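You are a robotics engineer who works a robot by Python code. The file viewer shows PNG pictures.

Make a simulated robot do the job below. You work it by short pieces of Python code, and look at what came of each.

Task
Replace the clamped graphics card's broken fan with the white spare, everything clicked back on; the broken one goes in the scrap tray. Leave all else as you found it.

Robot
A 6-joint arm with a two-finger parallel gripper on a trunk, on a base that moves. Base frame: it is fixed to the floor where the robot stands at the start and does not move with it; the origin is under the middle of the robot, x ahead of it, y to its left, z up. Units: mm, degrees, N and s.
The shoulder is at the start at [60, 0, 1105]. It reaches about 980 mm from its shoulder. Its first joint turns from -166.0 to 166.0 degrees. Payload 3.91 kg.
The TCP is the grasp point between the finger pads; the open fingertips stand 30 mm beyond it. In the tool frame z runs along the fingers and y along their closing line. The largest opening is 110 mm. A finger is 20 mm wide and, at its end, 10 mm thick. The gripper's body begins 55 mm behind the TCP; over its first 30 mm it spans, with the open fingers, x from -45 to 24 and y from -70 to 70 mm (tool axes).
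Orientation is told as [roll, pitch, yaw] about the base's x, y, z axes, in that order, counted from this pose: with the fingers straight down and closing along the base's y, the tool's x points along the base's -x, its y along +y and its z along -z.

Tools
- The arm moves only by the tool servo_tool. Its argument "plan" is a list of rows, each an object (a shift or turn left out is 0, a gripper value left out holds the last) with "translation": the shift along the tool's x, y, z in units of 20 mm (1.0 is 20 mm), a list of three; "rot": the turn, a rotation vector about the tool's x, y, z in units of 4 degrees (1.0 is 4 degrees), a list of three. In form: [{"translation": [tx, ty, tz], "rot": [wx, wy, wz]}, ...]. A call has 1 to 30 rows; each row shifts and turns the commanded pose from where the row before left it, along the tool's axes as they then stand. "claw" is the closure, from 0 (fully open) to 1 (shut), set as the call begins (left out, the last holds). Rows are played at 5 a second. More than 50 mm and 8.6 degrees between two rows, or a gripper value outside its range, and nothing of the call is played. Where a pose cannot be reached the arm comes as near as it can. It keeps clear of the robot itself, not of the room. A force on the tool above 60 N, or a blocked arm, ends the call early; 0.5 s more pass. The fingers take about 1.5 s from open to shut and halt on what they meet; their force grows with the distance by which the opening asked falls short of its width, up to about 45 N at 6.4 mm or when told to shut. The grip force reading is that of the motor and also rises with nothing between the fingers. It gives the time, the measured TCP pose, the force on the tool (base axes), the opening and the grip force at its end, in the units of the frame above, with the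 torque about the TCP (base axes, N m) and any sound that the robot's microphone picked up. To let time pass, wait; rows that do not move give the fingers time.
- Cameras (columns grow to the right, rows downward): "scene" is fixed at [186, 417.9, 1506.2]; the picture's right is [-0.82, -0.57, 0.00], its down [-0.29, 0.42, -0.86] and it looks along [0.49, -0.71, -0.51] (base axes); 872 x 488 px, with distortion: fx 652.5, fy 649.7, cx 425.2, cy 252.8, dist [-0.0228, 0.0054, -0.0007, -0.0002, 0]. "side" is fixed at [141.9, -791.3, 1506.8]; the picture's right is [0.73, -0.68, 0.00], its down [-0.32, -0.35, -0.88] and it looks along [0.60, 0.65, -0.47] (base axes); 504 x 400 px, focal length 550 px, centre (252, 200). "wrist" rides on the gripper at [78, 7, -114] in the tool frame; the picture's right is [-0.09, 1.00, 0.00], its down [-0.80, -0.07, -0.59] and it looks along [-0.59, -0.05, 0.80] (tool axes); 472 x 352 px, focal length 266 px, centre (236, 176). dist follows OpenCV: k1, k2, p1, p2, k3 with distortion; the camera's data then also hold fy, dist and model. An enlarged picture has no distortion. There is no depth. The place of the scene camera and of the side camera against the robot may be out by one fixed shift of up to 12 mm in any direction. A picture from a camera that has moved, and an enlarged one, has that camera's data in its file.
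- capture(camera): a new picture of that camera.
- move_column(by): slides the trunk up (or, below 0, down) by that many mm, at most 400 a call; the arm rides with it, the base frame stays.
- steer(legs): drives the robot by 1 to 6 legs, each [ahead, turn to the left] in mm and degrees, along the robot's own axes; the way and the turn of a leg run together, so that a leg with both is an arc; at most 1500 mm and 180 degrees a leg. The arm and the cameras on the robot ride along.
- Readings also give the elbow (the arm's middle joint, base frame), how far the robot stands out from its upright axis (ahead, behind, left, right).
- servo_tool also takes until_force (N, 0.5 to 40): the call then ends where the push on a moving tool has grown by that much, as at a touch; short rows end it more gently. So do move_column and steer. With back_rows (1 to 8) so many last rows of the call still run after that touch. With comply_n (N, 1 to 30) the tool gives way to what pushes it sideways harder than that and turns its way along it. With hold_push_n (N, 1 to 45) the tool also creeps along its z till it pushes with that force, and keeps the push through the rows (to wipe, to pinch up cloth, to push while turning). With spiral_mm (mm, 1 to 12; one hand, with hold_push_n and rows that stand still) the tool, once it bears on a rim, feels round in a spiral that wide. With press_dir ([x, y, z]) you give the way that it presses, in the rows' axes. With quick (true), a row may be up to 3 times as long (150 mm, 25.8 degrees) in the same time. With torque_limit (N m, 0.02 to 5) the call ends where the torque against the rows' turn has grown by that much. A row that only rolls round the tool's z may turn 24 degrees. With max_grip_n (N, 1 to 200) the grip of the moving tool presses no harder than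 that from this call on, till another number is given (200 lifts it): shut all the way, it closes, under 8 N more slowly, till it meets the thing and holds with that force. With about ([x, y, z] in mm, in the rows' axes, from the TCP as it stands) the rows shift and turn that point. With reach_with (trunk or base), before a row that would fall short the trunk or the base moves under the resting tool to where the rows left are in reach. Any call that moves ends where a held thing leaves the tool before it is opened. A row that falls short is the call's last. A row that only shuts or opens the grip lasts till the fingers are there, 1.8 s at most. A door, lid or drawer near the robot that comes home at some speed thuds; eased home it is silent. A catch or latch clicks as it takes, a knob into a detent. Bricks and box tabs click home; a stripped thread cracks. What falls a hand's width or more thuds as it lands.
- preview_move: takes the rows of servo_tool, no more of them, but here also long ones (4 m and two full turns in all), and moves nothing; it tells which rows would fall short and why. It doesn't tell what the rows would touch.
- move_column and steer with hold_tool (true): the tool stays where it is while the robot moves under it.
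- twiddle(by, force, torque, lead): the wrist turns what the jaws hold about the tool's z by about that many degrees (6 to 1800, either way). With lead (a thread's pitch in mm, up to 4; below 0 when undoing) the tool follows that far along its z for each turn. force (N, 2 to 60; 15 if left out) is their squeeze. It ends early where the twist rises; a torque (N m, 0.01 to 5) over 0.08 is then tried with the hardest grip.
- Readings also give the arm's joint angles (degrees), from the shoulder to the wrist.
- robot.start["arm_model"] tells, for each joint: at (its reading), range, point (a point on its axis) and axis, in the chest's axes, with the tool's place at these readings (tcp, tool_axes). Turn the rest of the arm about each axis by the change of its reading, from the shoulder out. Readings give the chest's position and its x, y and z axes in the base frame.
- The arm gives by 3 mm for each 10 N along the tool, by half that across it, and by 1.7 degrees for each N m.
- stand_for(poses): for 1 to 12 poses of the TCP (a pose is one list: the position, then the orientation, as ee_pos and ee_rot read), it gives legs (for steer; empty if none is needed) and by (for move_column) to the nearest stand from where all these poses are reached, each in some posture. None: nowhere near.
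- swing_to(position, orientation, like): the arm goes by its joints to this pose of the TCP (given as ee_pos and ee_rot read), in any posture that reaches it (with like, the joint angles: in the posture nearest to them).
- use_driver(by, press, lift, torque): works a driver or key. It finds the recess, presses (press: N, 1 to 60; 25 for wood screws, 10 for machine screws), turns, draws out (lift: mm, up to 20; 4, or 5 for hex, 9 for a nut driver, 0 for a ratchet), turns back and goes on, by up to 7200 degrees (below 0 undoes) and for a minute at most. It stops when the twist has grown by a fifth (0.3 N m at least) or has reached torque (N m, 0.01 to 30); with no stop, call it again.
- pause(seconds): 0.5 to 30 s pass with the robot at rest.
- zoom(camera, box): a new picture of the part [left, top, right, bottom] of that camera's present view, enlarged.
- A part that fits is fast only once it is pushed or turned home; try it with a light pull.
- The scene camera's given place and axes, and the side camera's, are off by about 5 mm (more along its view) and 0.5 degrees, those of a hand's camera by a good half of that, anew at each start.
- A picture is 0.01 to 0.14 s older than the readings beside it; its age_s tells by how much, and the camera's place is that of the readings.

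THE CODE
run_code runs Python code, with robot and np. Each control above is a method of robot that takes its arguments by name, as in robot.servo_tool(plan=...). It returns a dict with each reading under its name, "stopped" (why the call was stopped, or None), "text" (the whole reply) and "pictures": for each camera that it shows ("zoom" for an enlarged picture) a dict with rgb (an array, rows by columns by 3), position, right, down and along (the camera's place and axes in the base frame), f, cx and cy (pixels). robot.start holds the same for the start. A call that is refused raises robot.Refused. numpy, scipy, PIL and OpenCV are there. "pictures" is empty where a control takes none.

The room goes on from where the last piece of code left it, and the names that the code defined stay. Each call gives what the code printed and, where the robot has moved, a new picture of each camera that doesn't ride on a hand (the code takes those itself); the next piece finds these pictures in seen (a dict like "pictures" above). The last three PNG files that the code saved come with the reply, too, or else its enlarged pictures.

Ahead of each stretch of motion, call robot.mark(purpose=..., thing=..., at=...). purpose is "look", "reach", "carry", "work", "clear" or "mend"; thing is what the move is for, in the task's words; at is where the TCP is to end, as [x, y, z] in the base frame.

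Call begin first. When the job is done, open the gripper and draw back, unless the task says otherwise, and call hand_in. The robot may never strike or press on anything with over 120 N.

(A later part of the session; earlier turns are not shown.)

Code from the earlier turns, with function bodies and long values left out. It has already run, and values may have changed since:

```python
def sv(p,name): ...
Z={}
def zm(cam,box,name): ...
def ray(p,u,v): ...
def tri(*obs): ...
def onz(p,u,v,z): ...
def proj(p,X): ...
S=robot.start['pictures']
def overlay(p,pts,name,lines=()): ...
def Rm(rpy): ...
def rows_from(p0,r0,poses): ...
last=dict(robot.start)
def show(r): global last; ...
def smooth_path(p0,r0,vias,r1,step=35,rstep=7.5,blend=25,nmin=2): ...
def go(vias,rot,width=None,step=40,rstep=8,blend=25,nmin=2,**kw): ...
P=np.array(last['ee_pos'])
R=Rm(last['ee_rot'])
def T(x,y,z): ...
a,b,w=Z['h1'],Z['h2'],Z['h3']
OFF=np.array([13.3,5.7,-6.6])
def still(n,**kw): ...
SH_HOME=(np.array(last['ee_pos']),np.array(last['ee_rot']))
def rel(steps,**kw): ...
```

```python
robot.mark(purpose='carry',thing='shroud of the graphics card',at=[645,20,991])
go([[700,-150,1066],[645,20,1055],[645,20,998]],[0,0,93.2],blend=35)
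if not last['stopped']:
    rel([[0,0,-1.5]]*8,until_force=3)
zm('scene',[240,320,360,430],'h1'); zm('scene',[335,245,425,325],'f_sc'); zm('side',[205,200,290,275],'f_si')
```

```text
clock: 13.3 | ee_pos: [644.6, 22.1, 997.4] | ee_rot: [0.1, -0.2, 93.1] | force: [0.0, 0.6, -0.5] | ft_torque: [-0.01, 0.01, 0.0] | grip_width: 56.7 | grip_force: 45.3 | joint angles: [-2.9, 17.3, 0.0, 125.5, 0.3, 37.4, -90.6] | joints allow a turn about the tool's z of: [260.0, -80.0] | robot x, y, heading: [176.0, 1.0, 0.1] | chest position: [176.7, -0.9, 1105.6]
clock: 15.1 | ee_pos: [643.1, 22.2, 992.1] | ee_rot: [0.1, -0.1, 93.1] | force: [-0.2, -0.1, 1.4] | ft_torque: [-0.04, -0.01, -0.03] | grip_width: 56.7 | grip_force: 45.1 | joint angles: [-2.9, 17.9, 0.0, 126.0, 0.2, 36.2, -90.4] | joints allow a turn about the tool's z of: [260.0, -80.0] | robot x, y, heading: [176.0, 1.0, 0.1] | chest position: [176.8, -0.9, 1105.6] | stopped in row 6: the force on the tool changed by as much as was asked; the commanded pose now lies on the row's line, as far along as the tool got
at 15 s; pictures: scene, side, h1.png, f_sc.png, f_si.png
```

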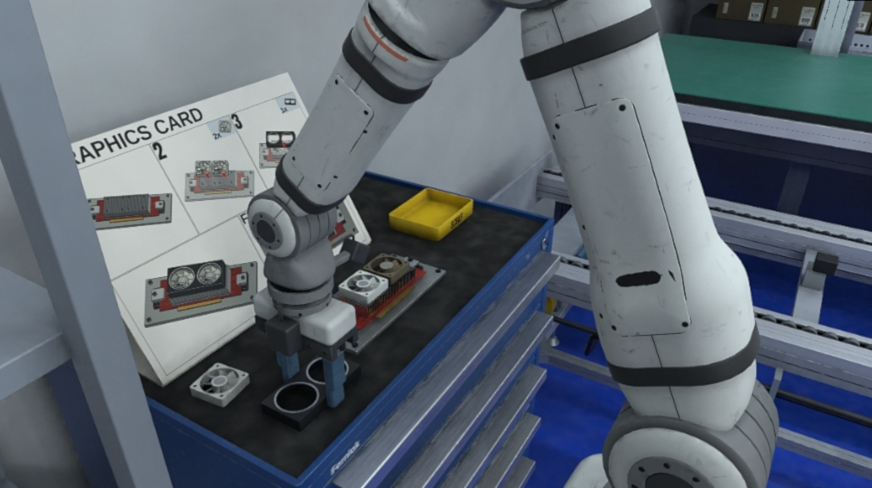

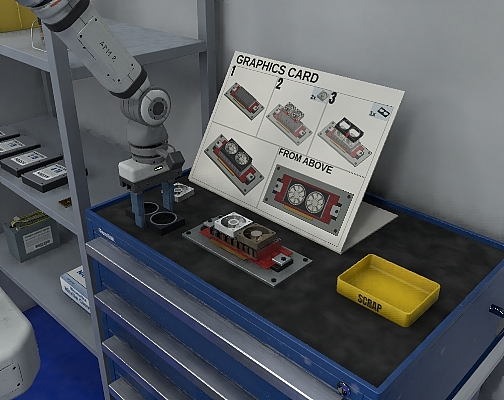

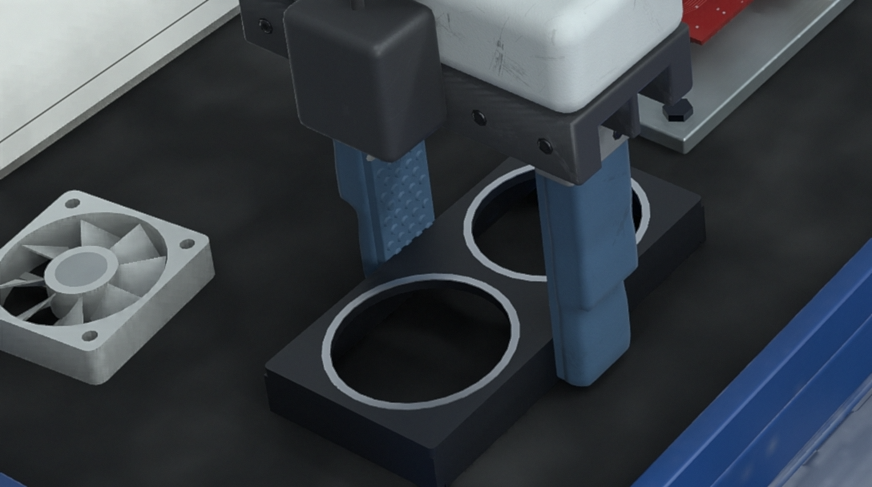

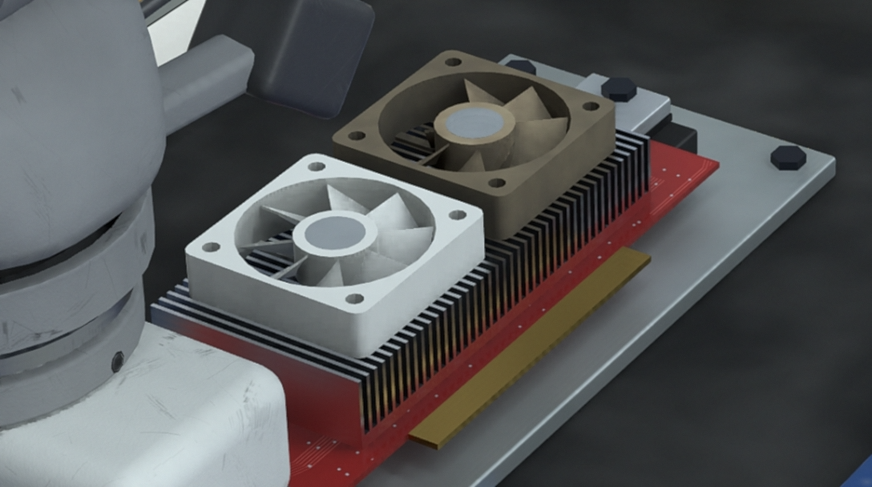

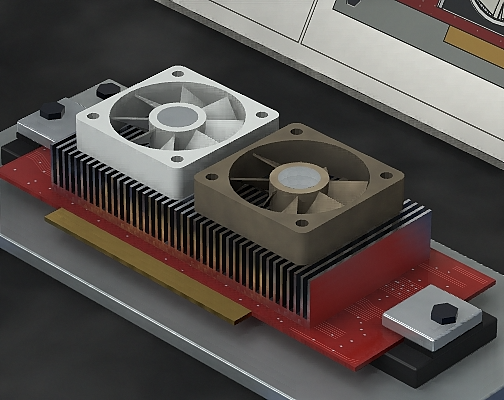

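```python
SH_PARK=(np.array(last['ee_pos']),np.array(last['ee_rot']))
a,b=Z['f_sc'],Z['f_si']
H={}
for k,(u,v) in {'bNL':((496,183),(212,177)),'bNR':((591,106),(301,223)),'bFR':((453.5,62),(385,176)),'bFL':((356.5,135.5),(297,132)),
 'wNL':((355,298.5),(93,115.5)),'wNR':((457.5,214.5),(176,158.5)),'wFR':((316,166.5),(262,114)),'wFL':((211,247),(178,73.5))}.items():
    X,e=tri((a,*u),(b,*v));H[k]=X;print(k,X,e)
def sq(NL,NR,FR,FL):
    c=(NL+NR+FR+FL)/4; ex=(FR+FL-NL-NR)/2; ey=(NL+FL-NR-FR)/2
    return c,np.degrees(np.arctan2(ex[1],ex[0])),np.degrees(np.arctan2(-ey[0],ey[1]))
for s in 'bw':
    c,a1,a2=sq(*[H[s+k] for k in('NL','NR','FR','FL')]);print(s,c,c+OFF,a1,a2)
zm('wrist',[100,0,372,250],'shroud_w2')
```

```text
bNL [ 672.  -188.4 1012.4] [0.3, 0.3]
bNR [ 673.9 -228.1 1012.7] [0.3, 0.3]
bFR [ 713.6 -225.5 1012.5] [0.6, 0.6]
bFL [ 711.7 -186.  1012.2] [0.5, 0.5]
wNL [ 668.5 -132.7 1012.4] [0.1, 0.1]
wNR [ 670.7 -172.3 1012.7] [0.3, 0.3]
wFR [ 710.8 -169.9 1012.4] [0.3, 0.3]
wFL [ 708.4 -130.1 1012.2] [0.3, 0.3]
b [ 692.8 -207.  1012.4] [ 706.1 -201.3 1005.8] 3.610786453048025 2.708711451636806
w [ 689.6 -151.2 1012.4] [ 702.9 -145.5 1005.8] 3.608149044998714 3.307365449620903
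at 15 s; pictures: shroud_w2.png
```

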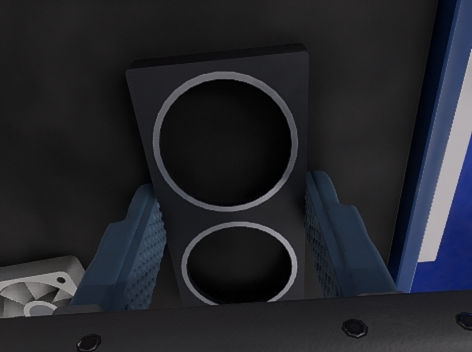

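```python
CMD=[np.array([643.9,21.9,992.1]),np.array([0.05,-0.1,93.1])]
def go(vias,rot,width=None,step=40,rstep=8,blend=25,nmin=2,pre=0,tail=(),**kw):
    global CMD
    p0,r0=CMD
    poses=smooth_path(p0,r0,vias,rot,step,rstep,blend,nmin)+[(np.array(t,float),np.array(rot,float)) for t in tail]
    rows=[{} for _ in range(pre)]+rows_from(p0,r0,poses)
    if width is not None: kw['claw']=1-width/110
    r=show(robot.servo_tool(plan=rows,**kw))
    CMD=[np.array(poses[-1][0]),np.array(poses[-1][1])]
    if r['stopped']: CMD[0][2]=r['ee_pos'][2]; print('STOPPED')
    print('   err',np.array(r['ee_pos'])-CMD[0],np.array(r['ee_rot'])-CMD[1])
    return r
def rel(steps,**kw):
    global CMD
    R=Rm(CMD[1])
    r=show(robot.servo_tool(plan=[{'translation':(R.T@np.array(s,float)/20).tolist()} for s in steps],**kw))
    CMD[0]=CMD[0]+np.sum(np.array(steps,float),axis=0)
    if r['stopped']: CMD[0][2]=r['ee_pos'][2]
    print('   err',np.array(r['ee_pos'])-CMD[0],np.array(r['ee_rot'])-CMD[1])
    return r
robot.mark(purpose='clear',thing='shroud of the graphics card',at=[644,22,992])
still(1,claw=1-72/110)
zm('wrist',[100,0,372,250],'shroud_w3')
robot.mark(purpose='reach',thing='broken fan',at=[705,-201.4,1026])
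go([[644,22,1062],[705.8,-201,1066],[705.8,-201,1040]],[0,0,93.2],blend=30,tail=[[705.8,-201,1034],[705.8,-201,1029],[705.8,-201,1026.8]])
zm('side',[205,200,290,275],'h2'); zm('wrist',[130,40,340,200],'bf_w0')
```

```text
clock: 15.7 | ee_pos: [643.2, 22.2, 991.9] | ee_rot: [0.1, -0.1, 93.1] | force: [-0.5, 0.1, 0.8] | mean force: [-0.01, -0.33, 0.62] | ft_torque: [0.03, 0.01, 0.0] | grip_width: 72.7 | grip_force: 0.0 | joint angles: [-3.0, 18.0, 0.0, 126.0, 0.2, 36.1, -90.4] | joints allow a turn about the tool's z of: [260.0, -80.0] | robot x, y, heading: [176.0, 1.0, 0.1] | chest position: [176.8, -0.9, 1105.6]
clock: 18.9 | ee_pos: [705.4, -202.2, 1026.5] | ee_rot: [0.1, -0.1, 93.1] | force: [0.2, 0.0, -0.3] | ft_torque: [0.0, -0.03, 0.0] | grip_width: 72.7 | grip_force: 0.0 | joint angles: [23.3, 25.9, 0.0, 105.5, 0.0, 48.8, -116.5] | joints allow a turn about the tool's z of: [290.0, -50.0] | robot x, y, heading: [176.0, 1.0, 0.1] | chest position: [176.9, -1.0, 1105.6]
   err [-0.4 -1.2 -0.3] [ 0.1 -0.1 -0.1]
at 19 s; pictures: scene, side, shroud_w3.png, h2.png, bf_w0.png
```

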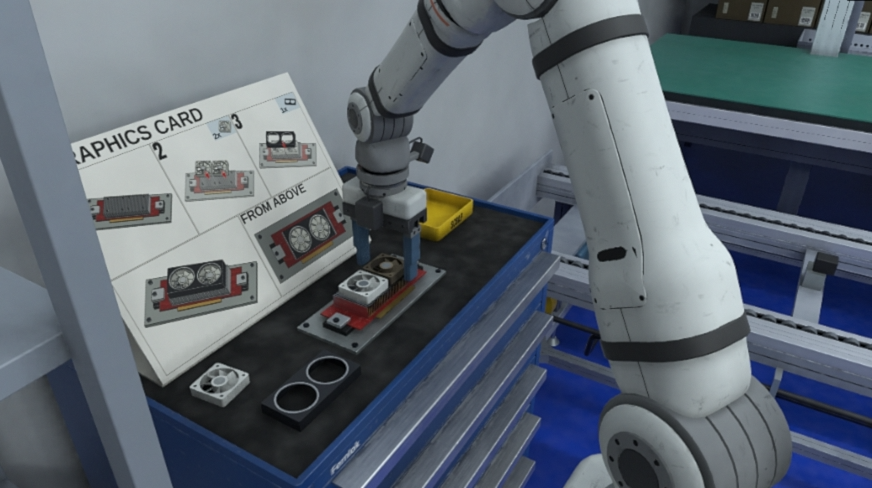

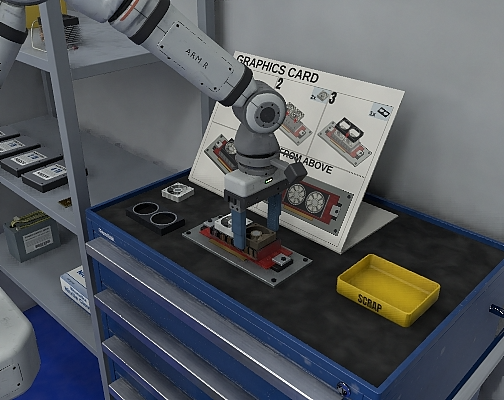

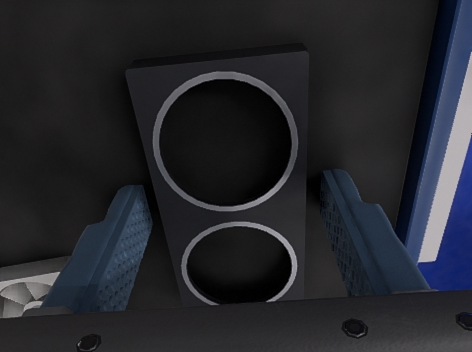

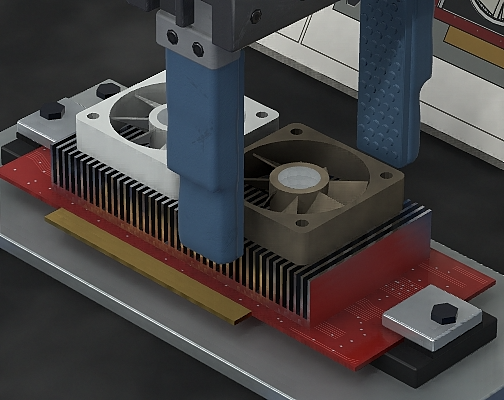

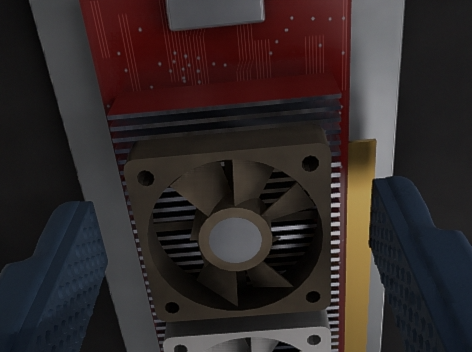

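```python
BF_OPEN=(np.array(last['ee_pos']),np.array(last['ee_rot']))
zm('wrist',[175,90,295,195],'bf_w0z')
robot.mark(purpose='reach',thing='broken fan',at=[705.4,-202.2,1026.5])
still(1,claw=1.0)
FAN_HOME=(np.array(last['ee_pos']),np.array(last['ee_rot']))
zm('side',[205,200,290,275],'bf_si'); zm('scene',[335,245,425,325],'bf_sc'); zm('wrist',[175,90,295,195],'bf_w1')
```

```text
clock: 20.2 | ee_pos: [705.2, -202.2, 1026.1] | ee_rot: [0.2, -0.1, 93.1] | force: [-0.3, -0.2, 1.0] | mean force: [-0.3, -0.07, 0.37] | ft_torque: [-0.01, 0.02, 0.0] | grip_width: 48.6 | grip_force: 44.8 | joint angles: [23.3, 26.0, 0.0, 105.5, 0.0, 48.8, -116.5] | joints allow a turn about the tool's z of: [290.0, -50.0] | robot x, y, heading: [176.0, 1.0, 0.1] | chest position: [176.8, -0.9, 1105.6]
at 20 s; pictures: scene, side, bf_si.png, bf_sc.png, bf_w1.png
```

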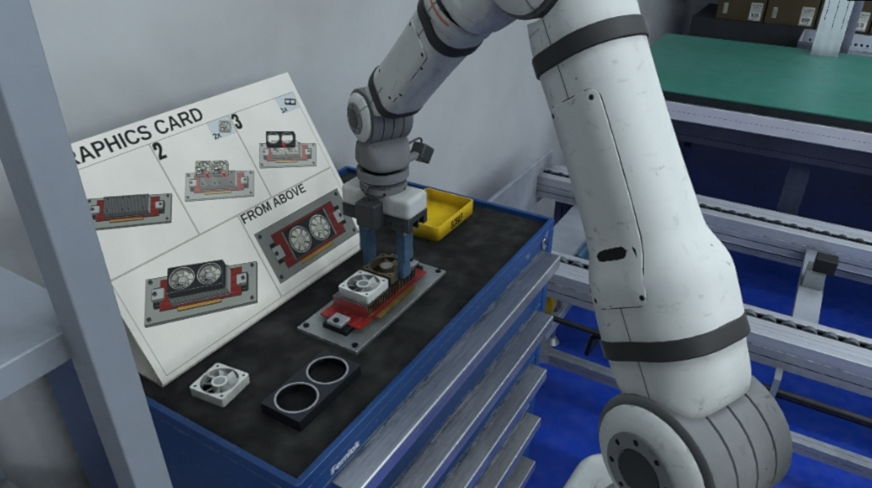

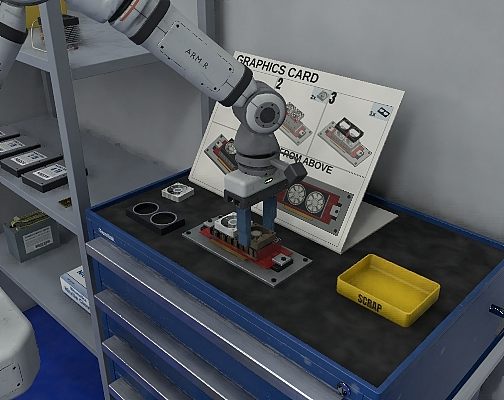

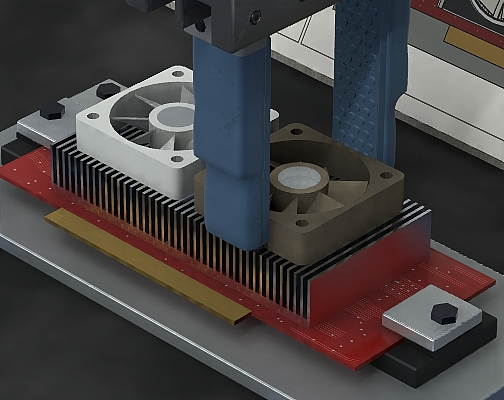

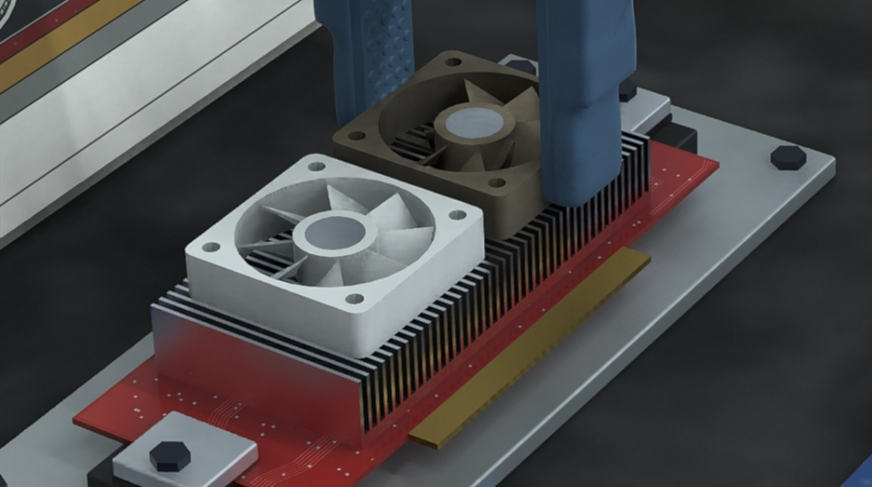

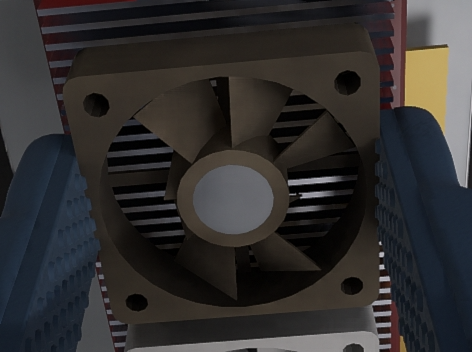

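```python
robot.mark(purpose='work',thing='broken fan',at=[705.2,-202.2,1056])
rel([[0,0,2]]*7+[[0,0,4]]*4,until_force=40)
zm('side',[205,200,290,275],'h2'); zm('scene',[335,235,425,325],'h1'); zm('wrist',[175,90,295,195],'bf_w2')
```

```text
clock: 22.8 | ee_pos: [704.2, -200.6, 1056.8] | ee_rot: [0.2, -0.1, 93.1] | force: [1.0, 0.2, -0.4] | ft_torque: [-0.02, -0.01, 0.0] | grip_width: 48.6 | grip_force: 44.8 | joint angles: [23.1, 23.5, 0.0, 104.1, 0.0, 52.8, -116.3] | joints allow a turn about the tool's z of: [290.0, -50.0] | robot x, y, heading: [176.0, 1.0, 0.1] | chest position: [176.8, -0.9, 1105.6] | heard: pop
   err [-1.6  0.4  0. ] [ 0.2 -0.1 -0.1]
at 23 s; pictures: scene, side, h2.png, h1.png, bf_w2.png
```

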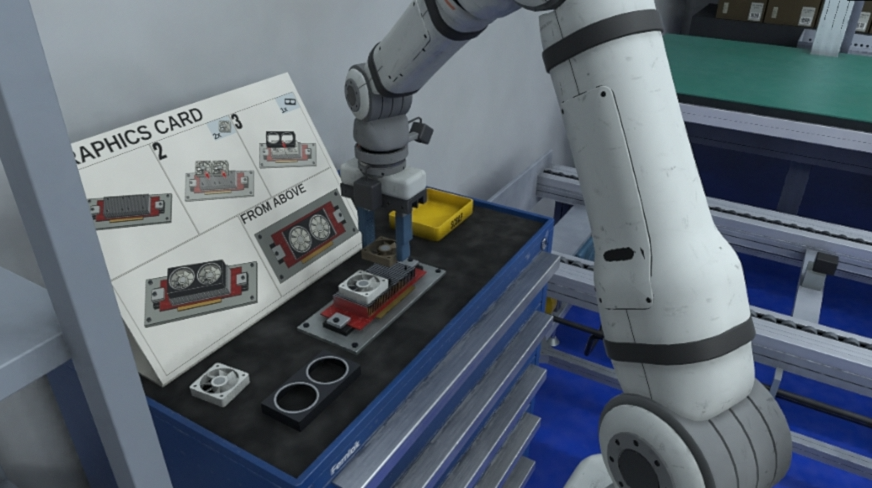

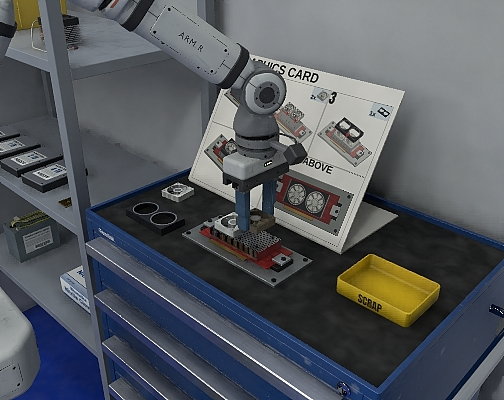

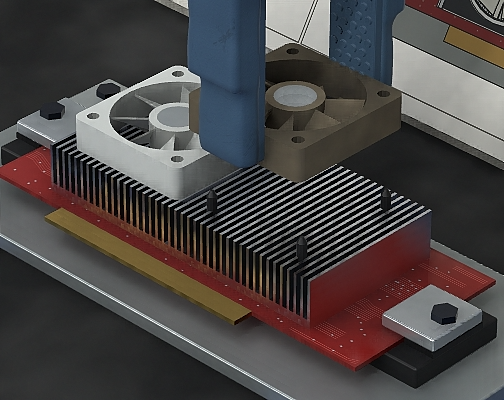

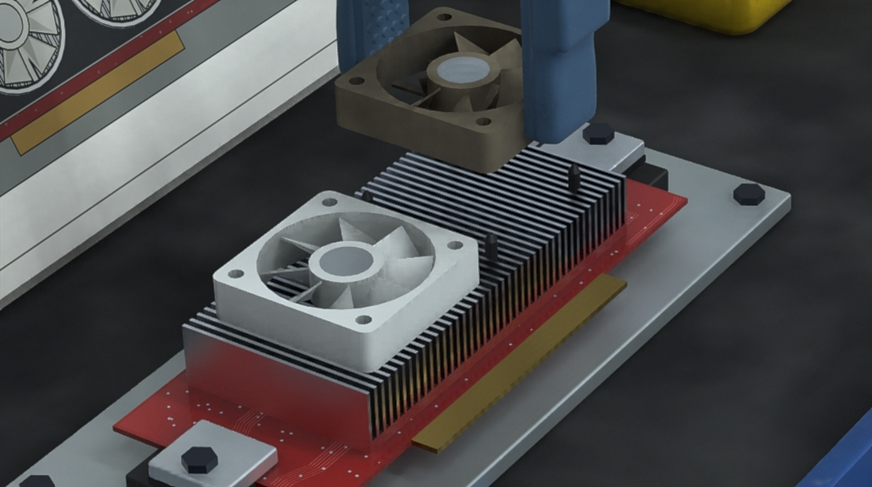

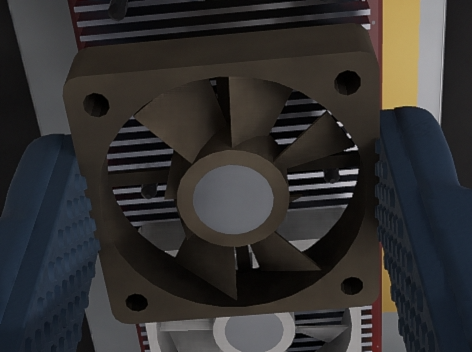

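```python
robot.mark(purpose='carry',thing='broken fan to the scrap tray',at=[777.5,-422.5,994.5])
go([[712,-235,1066],[778,-422.5,1062],[778,-422.5,1001]],[0,0,93.2],blend=35)
if not last['stopped']:
    rel([[0,0,-1.5]]*8,until_force=3)
zm('side',[325,225,450,335],'h2'); zm('scene',[335,245,425,325],'pegs_sc'); zm('wrist',[100,0,372,250],'h3')
```

```text
clock: 25.6 | ee_pos: [779.7, -425.0, 999.7] | ee_rot: [0.2, -0.1, 93.1] | force: [1.3, -0.6, -0.4] | ft_torque: [0.0, -0.06, 0.01] | grip_width: 48.6 | grip_force: 44.8 | joint angles: [38.1, 51.6, 0.0, 62.9, -0.1, 65.8, -131.3] | joints allow a turn about the tool's z of: [300.0, -40.0] | robot x, y, heading: [176.0, 1.0, 0.1] | chest position: [176.9, -0.8, 1105.6]
   err [ 1.7 -2.5 -1.3] [ 0.2 -0.1 -0.1]
clock: 27.3 | ee_pos: [780.2, -422.8, 996.0] | ee_rot: [0.1, -0.1, 93.1] | force: [0.9, -0.8, 1.3] | ft_torque: [0.0, -0.01, -0.01] | grip_width: 48.6 | grip_force: 45.6 | joint angles: [37.9, 51.7, 0.0, 63.3, -0.1, 65.3, -131.1] | joints allow a turn about the tool's z of: [300.0, -40.0] | robot x, y, heading: [176.0, 1.0, 0.1] | chest position: [176.9, -0.9, 1105.6] | stopped in row 6: the force on the tool changed by as much as was asked; the commanded pose now lies on the row's line, as far along as the tool got
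   err [ 2.2 -0.3  0. ] [ 0.1 -0.1 -0.1]
at 27 s; pictures: scene, side, h2.png, pegs_sc.png, h3.png
```

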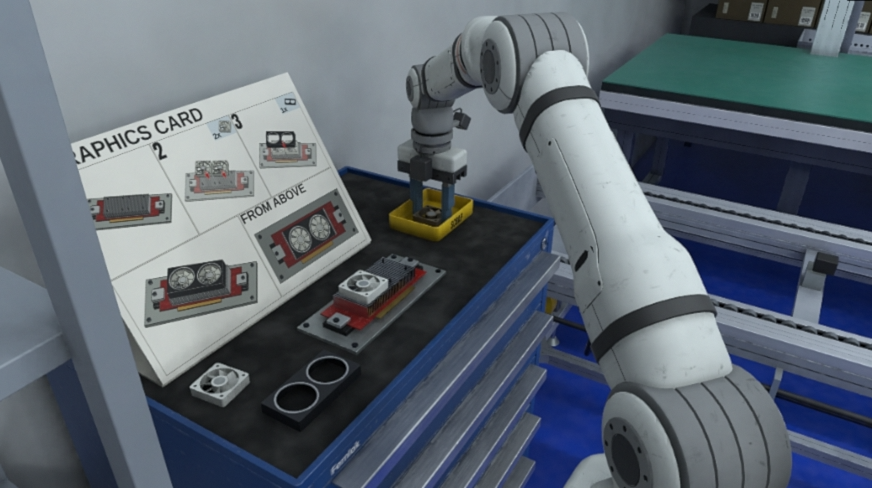

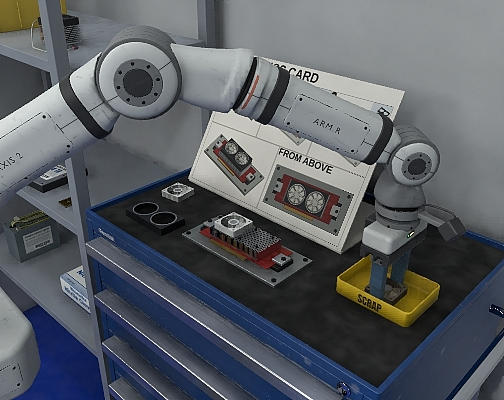

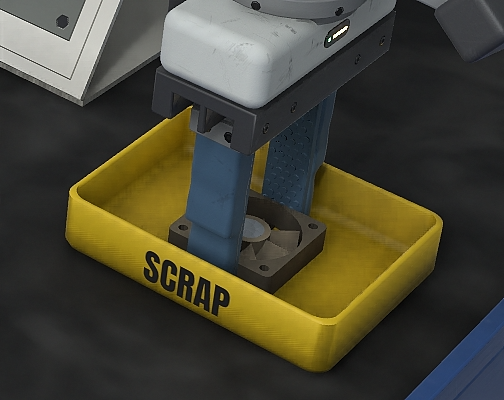

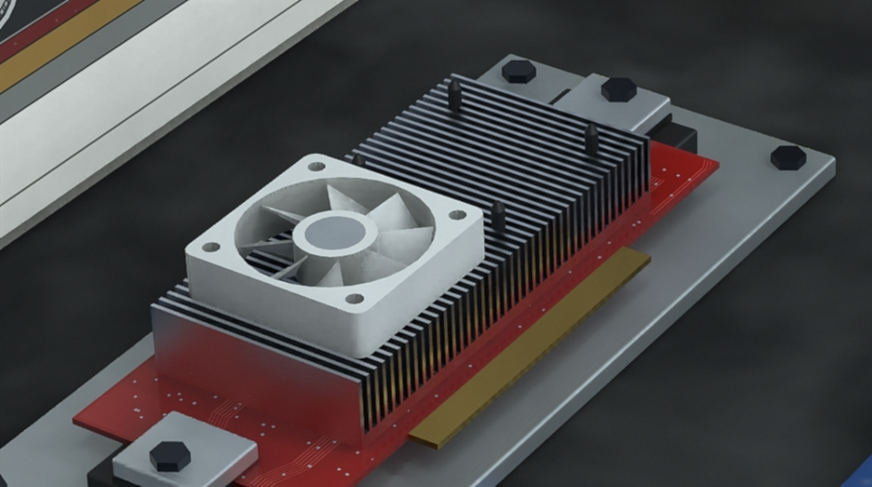

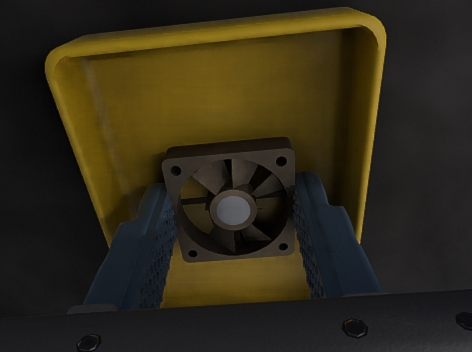

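```python
def vert(o1,o2):
    (a,d),(b,e)=ray(*o1),ray(*o2)
    t=np.linalg.solve(np.array([d[:2],-e[:2]]).T,(b-a)[:2]);return (a+d*t[0])[:2]
print('front post',vert((S['scene'],105,250),(S['side'],82,150)))
print('rear post ray',[onz(S['side'],216,100,z) for z in (1000,1050,1100)])
zm('scene',[250,340,370,435],'park_sc'); zm('side',[122,175,202,240],'park_si')
```

```text
front post [599.4 223.2]
rear post ray [array([1130.6,  433.8, 1000. ]), array([1033.1,  313. , 1050. ]), array([ 935.5,  192.1, 1100. ])]
at 27 s; pictures: park_sc.png, park_si.png
```

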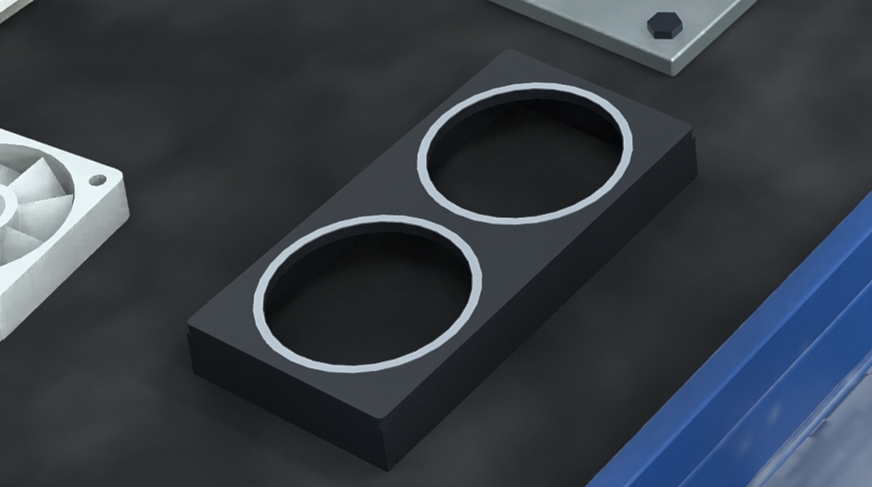

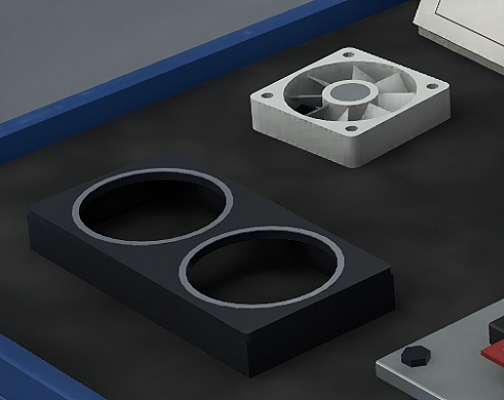

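```python
a,b=Z['park_sc'],Z['park_si']
c1,_=tri((a,367.5,293.5),(b,153,207)); c2,_=tri((a,525,153),(b,262,267))
print(c1,c2,(c1+c2)/2,SH_PARK[0]-(c1+c2)/2, SH_HOME[0]-np.array([691.2,-179.1,1016.5]))
robot.mark(purpose='clear',thing='broken fan',at=[780,-423,1050])
still(1,claw=1-57/110)
go([[779,-422.5,1045]],[0,0,93.2],step=35)
robot.mark(purpose='reach',thing='white spare fan',at=[741.5,78.5,1012])
go([[735,-330,1075],[715,-100,1075],[741.5,78.5,1055],[741.5,78.5,1012]],[0,0,99.7],width=66,blend=40,step=48)
zm('wrist',[150,60,320,195],'sp_w0'); zm('scene',[170,310,290,415],'h1')
```

```text
[630.1  43.5 981.1] [633.2 -12.4 981.5] [631.6  15.5 981.3] [11.5  6.7 10.8] [12.   5.2  9.6]
clock: 28.0 | ee_pos: [778.3, -422.8, 996.0] | ee_rot: [0.1, -0.1, 93.1] | force: [0.3, 0.7, 0.1] | mean force: [-0.03, -0.15, 0.07] | ft_torque: [0.01, 0.0, 0.02] | grip_width: 56.8 | grip_force: 0.1 | joint angles: [37.9, 51.5, 0.0, 63.6, -0.1, 65.1, -131.1] | joints allow a turn about the tool's z of: [300.0, -40.0] | robot x, y, heading: [176.0, 1.0, 0.1] | chest position: [176.9, -0.9, 1105.6]
clock: 29.0 | ee_pos: [778.0, -423.4, 1044.6] | ee_rot: [0.1, -0.1, 93.1] | force: [0.3, -0.5, -0.5] | ft_torque: [-0.01, -0.05, 0.0] | grip_width: 56.8 | grip_force: 0.1 | joint angles: [38.0, 49.0, 0.0, 60.7, -0.1, 70.6, -131.2] | joints allow a turn about the tool's z of: [300.0, -40.0] | robot x, y, heading: [176.0, 1.0, 0.1] | chest position: [176.8, -0.9, 1105.6]
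   err [-1.  -0.9 -0.4] [ 0.1 -0.1 -0.1]
clock: 32.9 | ee_pos: [739.6, 77.8, 1012.4] | ee_rot: [0.1, -0.2, 99.7] | force: [0.7, 0.6, -0.3] | ft_torque: [-0.03, 0.01, 0.0] | grip_width: 65.5 | grip_force: 0.2 | joint angles: [-8.7, 26.8, 0.0, 106.8, 0.4, 46.4, -91.2] | joints allow a turn about the tool's z of: [260.0, -80.0] | robot x, y, heading: [176.0, 1.0, 0.1] | chest position: [176.9, -0.8, 1105.6]
   err [-1.9 -0.7  0.4] [ 0.1 -0.2  0. ]
at 33 s; pictures: scene, side, sp_w0.png, h1.png
```

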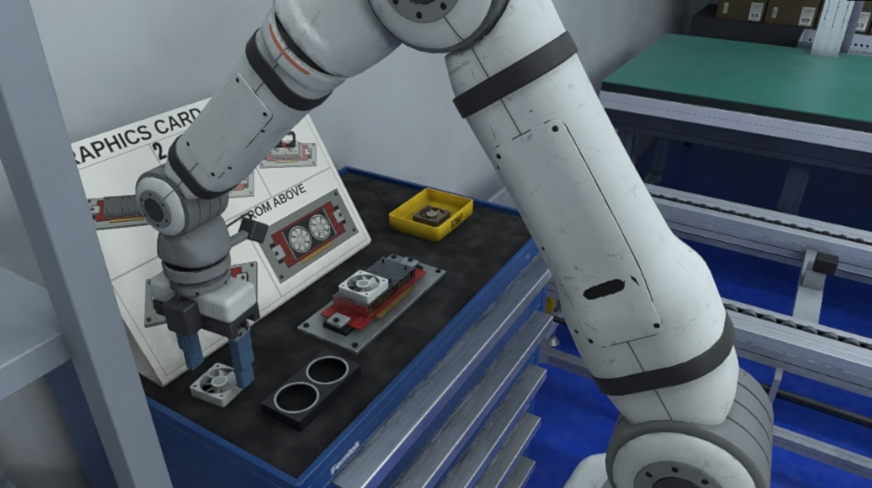

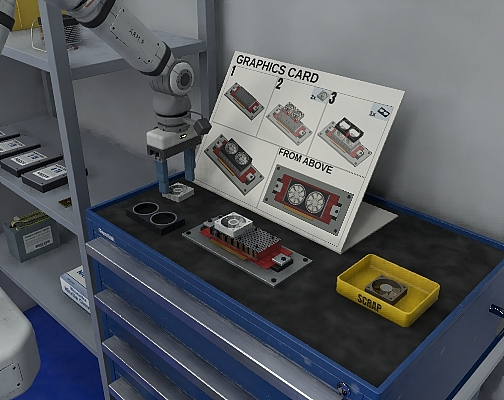

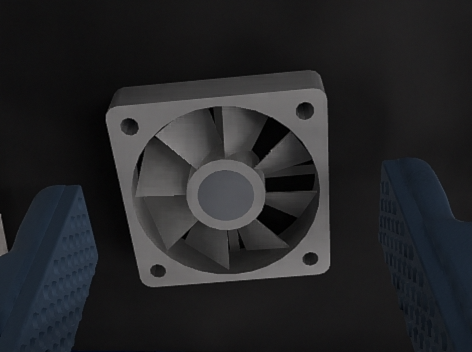

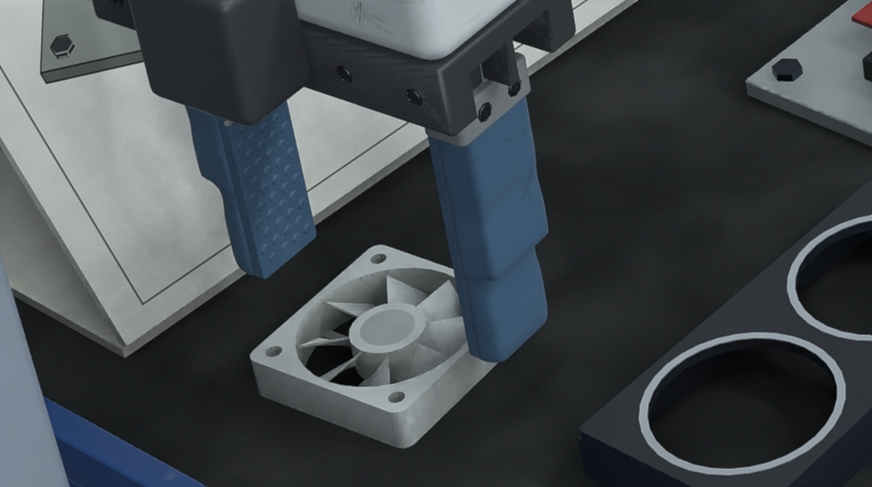

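```python
from scipy.optimize import least_squares
np.set_printoptions(precision=2,suppress=True)
def fitfan(p,px,z=None):
    # px order in wrist picture: top-left, top-right, bottom-right, bottom-left -> FR,NR,NL,FL
    L=np.array([[20,-20],[-20,-20],[-20,20],[20,20]],float)
    def f(q):
        c,s=np.cos(np.radians(q[2])),np.sin(np.radians(q[2]))
        zz=q[3] if z is None else z
        return np.concatenate([proj(p,[q[0]+c*l[0]-s*l[1],q[1]+s*l[0]+c*l[1],zz])-u for l,u in zip(L,np.array(px,float))])
    X=onz(p,*np.mean(px,axis=0),p['position'][2]-135)
    r=least_squares(f,[X[0],X[1],5,X[2]]);return r.x,np.abs(r.fun).max()
BPX=[(96,105),(348,82.5),(352,285.5),(136.5,302)]
q,e=fitfan(Z['bf_w1'],BPX);print(q,e,FAN_HOME)
SEAT=q.copy()
dB=Rm(FAN_HOME[1]).T@(q[[0,1,3]]-FAN_HOME[0]);print('in tool',dB,q[2]-FAN_HOME[1][2])
q,e=fitfan(Z['sp_w0'],[(129.5,126),(305,110.5),(310,258.5),(157.5,271)]);print(q,e)
print('tcp for same grip',q[[0,1,3]]-Rm(last['ee_rot'])@dB,q[2]-(SEAT[2]-FAN_HOME[1][2]))
```

```text
[ 707.04 -201.34    3.52 1008.08] 0.5526662576876902 (array([ 705.2, -202.2, 1026.1]), array([ 0.2, -0.1, 93.1]))
in tool [-0.73 -1.95 18.02] -89.58241987267749
[742.03  79.58   9.85 972.97] 0.3888256716186902
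tcp for same grip [740.27  78.47 990.99] 99.43146321856062
at 33 s; pictures: none, as the robot has not moved
```

```python
robot.mark(purpose='reach',thing='white spare fan',at=[740.3,78.5,991.3])
go([[740.9,78.8,991.6]],[0,0,99.5],step=12)
if not last['stopped']:
    still(1,claw=1.0)
zm('scene',[170,320,290,415],'h1'); zm('wrist',[175,90,295,195],'sp_w1')
```

```text
clock: 34.0 | ee_pos: [738.4, 77.5, 992.9] | ee_rot: [0.1, -0.2, 99.7] | force: [0.3, -0.4, 0.4] | ft_torque: [0.04, 0.01, 0.0] | grip_width: 65.5 | grip_force: 0.1 | joint angles: [-8.6, 28.6, 0.0, 107.5, 0.4, 44.0, -91.3] | joints allow a turn about the tool's z of: [260.0, -80.0] | robot x, y, heading: [176.0, 1.0, 0.1] | chest position: [176.8, -0.9, 1105.6]
   err [-2.5 -1.3  1.3] [ 0.1 -0.2  0.2]
clock: 35.2 | ee_pos: [738.6, 77.4, 992.6] | ee_rot: [0.1, -0.2, 99.7] | force: [0.0, 0.2, 1.6] | mean force: [-0.27, 0.04, 0.67] | ft_torque: [0.01, 0.01, 0.01] | grip_width: 48.8 | grip_force: 45.1 | joint angles: [-8.6, 28.6, 0.0, 107.5, 0.4, 44.0, -91.2] | joints allow a turn about the tool's z of: [260.0, -80.0] | robot x, y, heading: [176.0, 1.0, 0.1] | chest position: [176.8, -0.9, 1105.6]
at 35 s; pictures: scene, side, h1.png, sp_w1.png
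```

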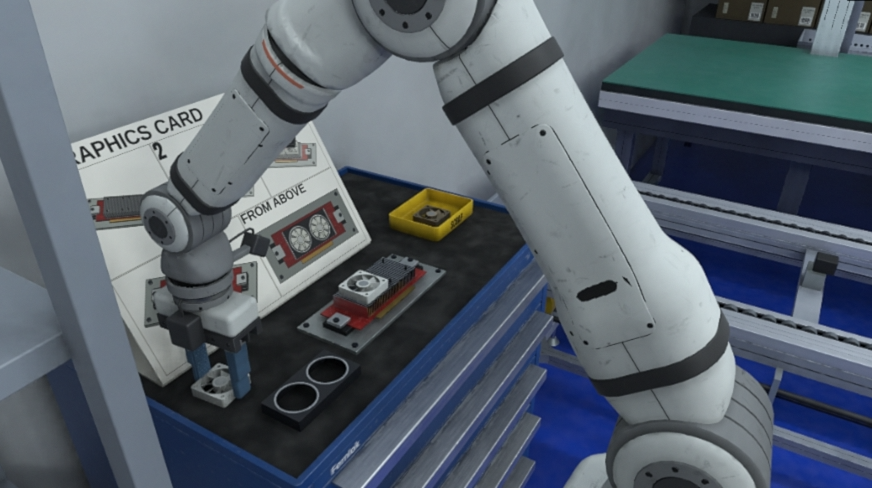

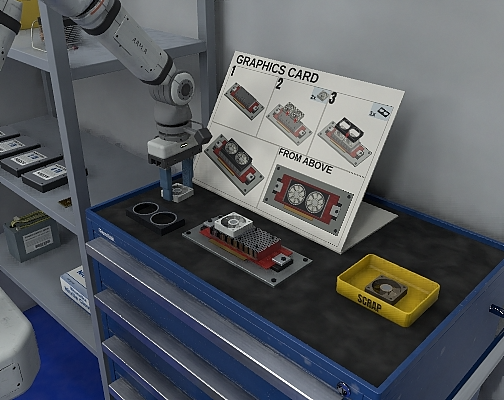

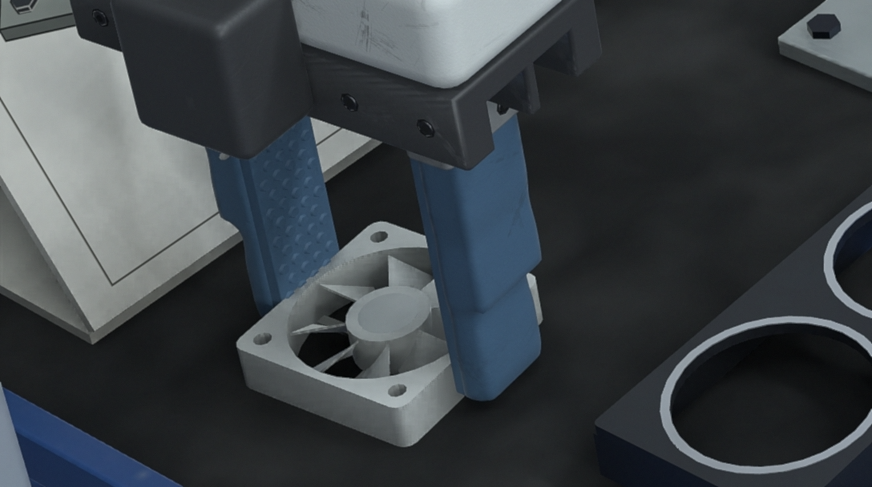

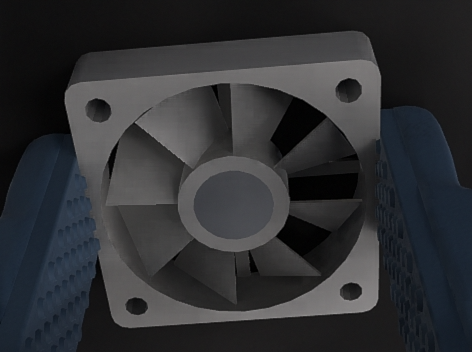

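```python
q,e=fitfan(Z['sp_w1'],[(98,110.5),(348.5,90.5),(351,291.5),(136,306)]);print(q,e)
dS=Rm(last['ee_rot']).T@(q[[0,1,3]]-np.array(last['ee_pos']));dyaw=q[2]-last['ee_rot'][2];print(dS,dyaw)
TG=SEAT[[0,1,3]]-Rm(FAN_HOME[1])@dS; TGyaw=SEAT[2]-dyaw; print(TG,TGyaw)
robot.mark(purpose='carry',thing='white spare fan',at=TG.tolist())
bias=np.array([0.7,0.5,0])
go([[738,78,1066],TG+bias+[0,0,48],TG+bias+[0,0,14]],[0,0,TGyaw],blend=25)
zm('side',[225,205,290,265],'h2'); zm('scene',[355,240,425,305],'h1'); zm('wrist',[175,90,295,195],'sp_w2')
```

```text
[740.04  77.84   9.31 973.98] 0.34494951447737776
[-0.12 -1.53 18.62] -90.38530320462966
[ 705.59 -201.57 1026.7 ] 93.90288333195217
clock: 38.4 | ee_pos: [707.0, -201.4, 1040.8] | ee_rot: [0.0, -0.2, 94.0] | force: [1.1, 0.0, 0.1] | ft_torque: [0.0, 0.02, -0.02] | grip_width: 48.8 | grip_force: 45.4 | joint angles: [23.2, 24.8, 0.0, 104.9, 0.3, 50.4, -117.4] | joints allow a turn about the tool's z of: [290.0, -50.0] | robot x, y, heading: [176.0, 1.0, 0.1] | chest position: [176.9, -0.9, 1105.6]
   err [ 0.71 -0.33  0.1 ] [ 0.  -0.2  0.1]
at 38 s; pictures: scene, side, h2.png, h1.png, sp_w2.png
```

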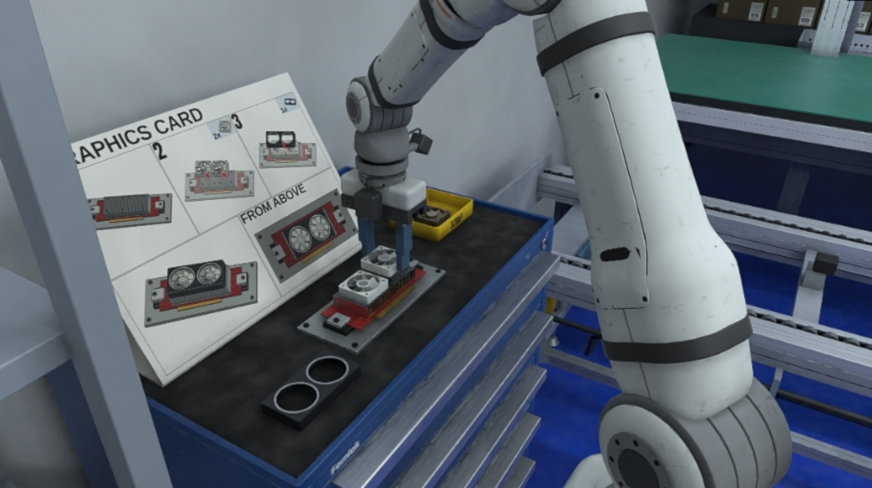

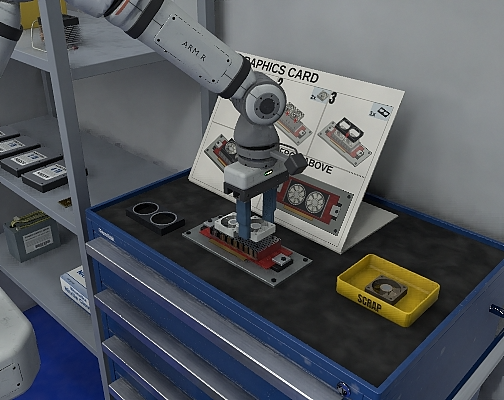

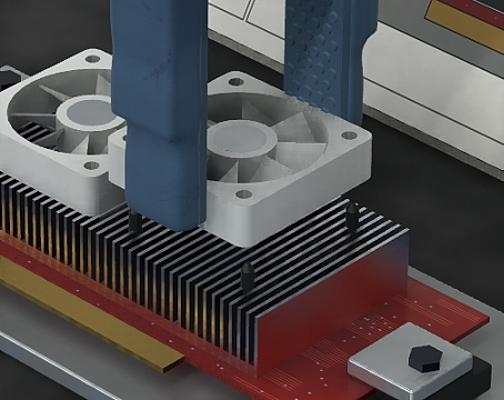

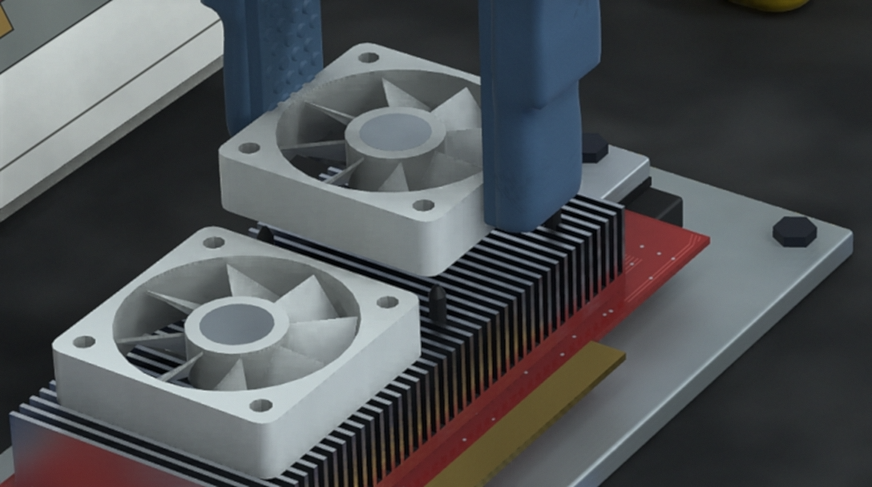

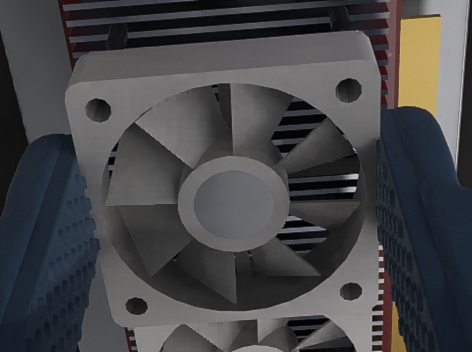

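```python
LH={'NL':(-20,20),'NR':(-20,-20),'FR':(20,-20),'FL':(20,20),'C':(0,0)}
def fit2(obs):
    def f(q):
        c,s=np.cos(np.radians(q[3])),np.sin(np.radians(q[3]))
        return np.concatenate([(proj(p,[q[0]+.995*(c*LH[k][0]-s*LH[k][1]),q[1]+.995*(s*LH[k][0]+c*LH[k][1]),q[2]])-np.array(u))/p['f']*950 for p,k,u in obs])
    r=least_squares(f,[693,-207,1015,3]);return r.x,np.abs(r.fun).max()
a,b=Z['f_sc'],Z['f_si']
ref=fit2([(a,'NL',(496,183)),(a,'FR',(453.5,62)),(a,'FL',(356.5,135.5)),(a,'C',(474.5,123.5)),(b,'NR',(301,223)),(b,'FR',(385,176)),(b,'FL',(297,132)),(b,'C',(298.5,177))]);print(ref)
a,b=Z['h1'],Z['h2']
now=fit2([(a,'NL',(424,205.5)),(a,'FR',(368.5,57.5)),(a,'FL',(249,148)),(a,'C',(395,131)),(b,'NR',(243.5,194)),(b,'FR',(349,135)),(b,'FL',(236,82)),(b,'C',(240,137))]);print(now,now[0]-ref[0])
```

```text
(array([ 692.74, -206.93, 1012.3 ,    3.01]), np.float64(0.5466201187024188))
(array([ 693.55, -204.56, 1026.09,    3.72]), np.float64(0.5239230106513302)) [ 0.8   2.37 13.79  0.71]
at 38 s; pictures: none, as the robot has not moved
```

```python
zm('wrist',[130,40,340,200],'sp_w3'); zm('wrist',[190,160,280,220],'sp_w4'); zm('wrist',[185,70,285,130],'sp_w5')
```

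```text
at 38 s; pictures: sp_w3.png, sp_w4.png, sp_w5.png
```

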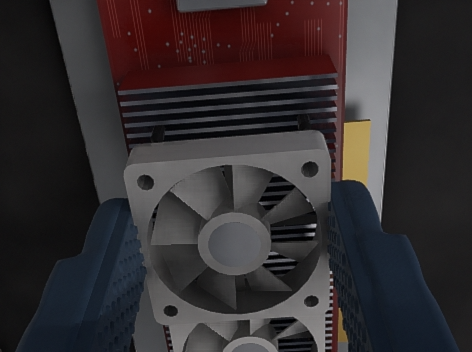

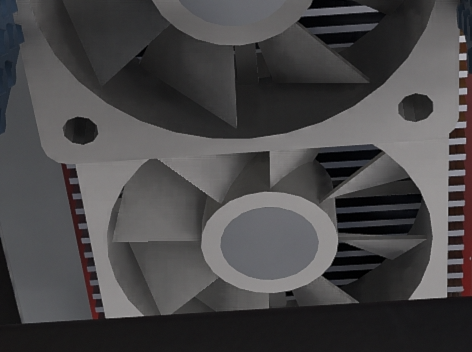

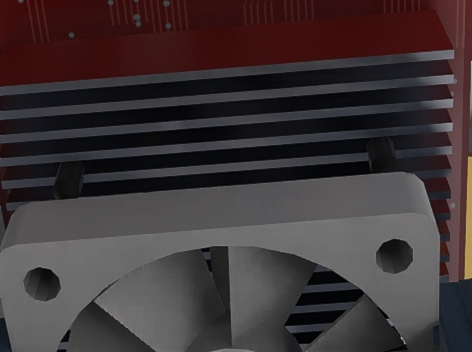

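```python
zt=SEAT[3]
print('white hub now',onz(Z['sp_w4'],269.5,242.5,zt),'expected',SEAT[:2]+56*np.array([-np.sin(np.radians(3.3)),np.cos(np.radians(3.3))]))
print('fan in bf_w0',fitfan(Z['bf_w0'],[(145.5,177.5),(310,163),(313,296.5),(172,307.5)]))
print('fan now',fitfan(Z['sp_w3'],[(146,181.5),(310,168.5),(311.5,300.5),(171,310.5)]))
for nm,u0,u1,z in [('gold',(376,139),(370.5,119.5),zt-30),('fin R',(341,94),(336.5,73),zt-12),('fin L',(110,115),(118.5,90.5),zt-12)]:
    A=onz(Z['bf_w0'],*u0,z);B=onz(Z['sp_w3'],*u1,z);print(nm,A,B,B-A)
```

```text
white hub now [ 703.32 -146.41 1008.08] expected [ 703.82 -145.43]
fan in bf_w0 (array([ 707.02, -201.43,    3.56, 1008.03]), np.float64(0.08620753544607851))
fan now (array([ 707.15, -198.28,    3.69, 1020.96]), np.float64(0.23003908308919563))
gold [ 666.1  -216.2   978.08] [ 665.69 -215.69  978.08] [-0.41  0.51  0.  ]
fin R [ 680.06 -235.02  996.08] [ 679.94 -234.69  996.08] [-0.12  0.33  0.  ]
fin L [ 737.12 -231.72  996.08] [ 737.11 -231.41  996.08] [-0.    0.31  0.  ]
at 38 s; pictures: none, as the robot has not moved
```

```python
r=robot.zoom(camera='wrist',box=[175,90,295,195]);print(r['text'])
def camtool(p,pos,rot):
    R=Rm(rot);return R.T@(p['position']-np.array(pos)),np.round(R.T@p['along'],4).tolist(),np.round(R.T@p['right'],4).tolist()
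print(camtool(S['wrist'],robot.start['ee_pos'],[0,0,0]))
print(camtool(Z['shroud_w0'],*SH_HOME))
print(camtool(Z['shroud_w2'],*SH_PARK))
print(camtool(Z['bf_w0'],*BF_OPEN))
print(camtool(Z['bf_w1'],*FAN_HOME))
print(camtool(Z['sp_w0'],[739.6, 77.8, 1012.4],[0.1, -0.2, 99.7]))
print(camtool(Z['sp_w1'],[738.6, 77.4, 992.6],[0.1, -0.2, 99.7]))
print(camtool(Z['sp_w2'],last['ee_pos'],last['ee_rot']))
print(fitfan(Z['sp_w2'],[(98,110.5),(348.5,90.5),(351,291.5),(136,306)]))
```

```text
3.35 times; it has an f, cx and cy of its own
(array([  78.5,    6.2, -114.1]), [-0.5911, -0.0513, 0.8049], [-0.0869, 0.9962, -0.0003])
(array([  77.55,    6.2 , -113.49]), [-0.5924, -0.0485, 0.8041], [-0.0851, 0.9964, -0.0026])
(array([  79.84,    7.24, -112.93]), [-0.5934, -0.0498, 0.8034], [-0.0861, 0.9963, -0.0017])
(array([  78.01,    5.84, -113.93]), [-0.5924, -0.0507, 0.804], [-0.0859, 0.9963, -0.0004])
(array([  78.02,    5.84, -114.02]), [-0.5925, -0.0506, 0.804], [-0.0853, 0.9964, -0.0002])
(array([  78.38,    7.67, -111.66]), [-0.5942, -0.0538, 0.8025], [-0.0888, 0.996, 0.001])
(array([  79.94,    6.83, -113.27]), [-0.5935, -0.0542, 0.803], [-0.0908, 0.9958, 0.0002])
(array([  76.96,    7.71, -112.27]), [-0.5935, -0.0532, 0.8031], [-0.0903, 0.9959, -0.0008])
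(array([ 707.25, -198.2 ,    3.65, 1021.2 ]), np.float64(0.3557927768388822))
at 38 s; pictures: 092_zoom.png
```

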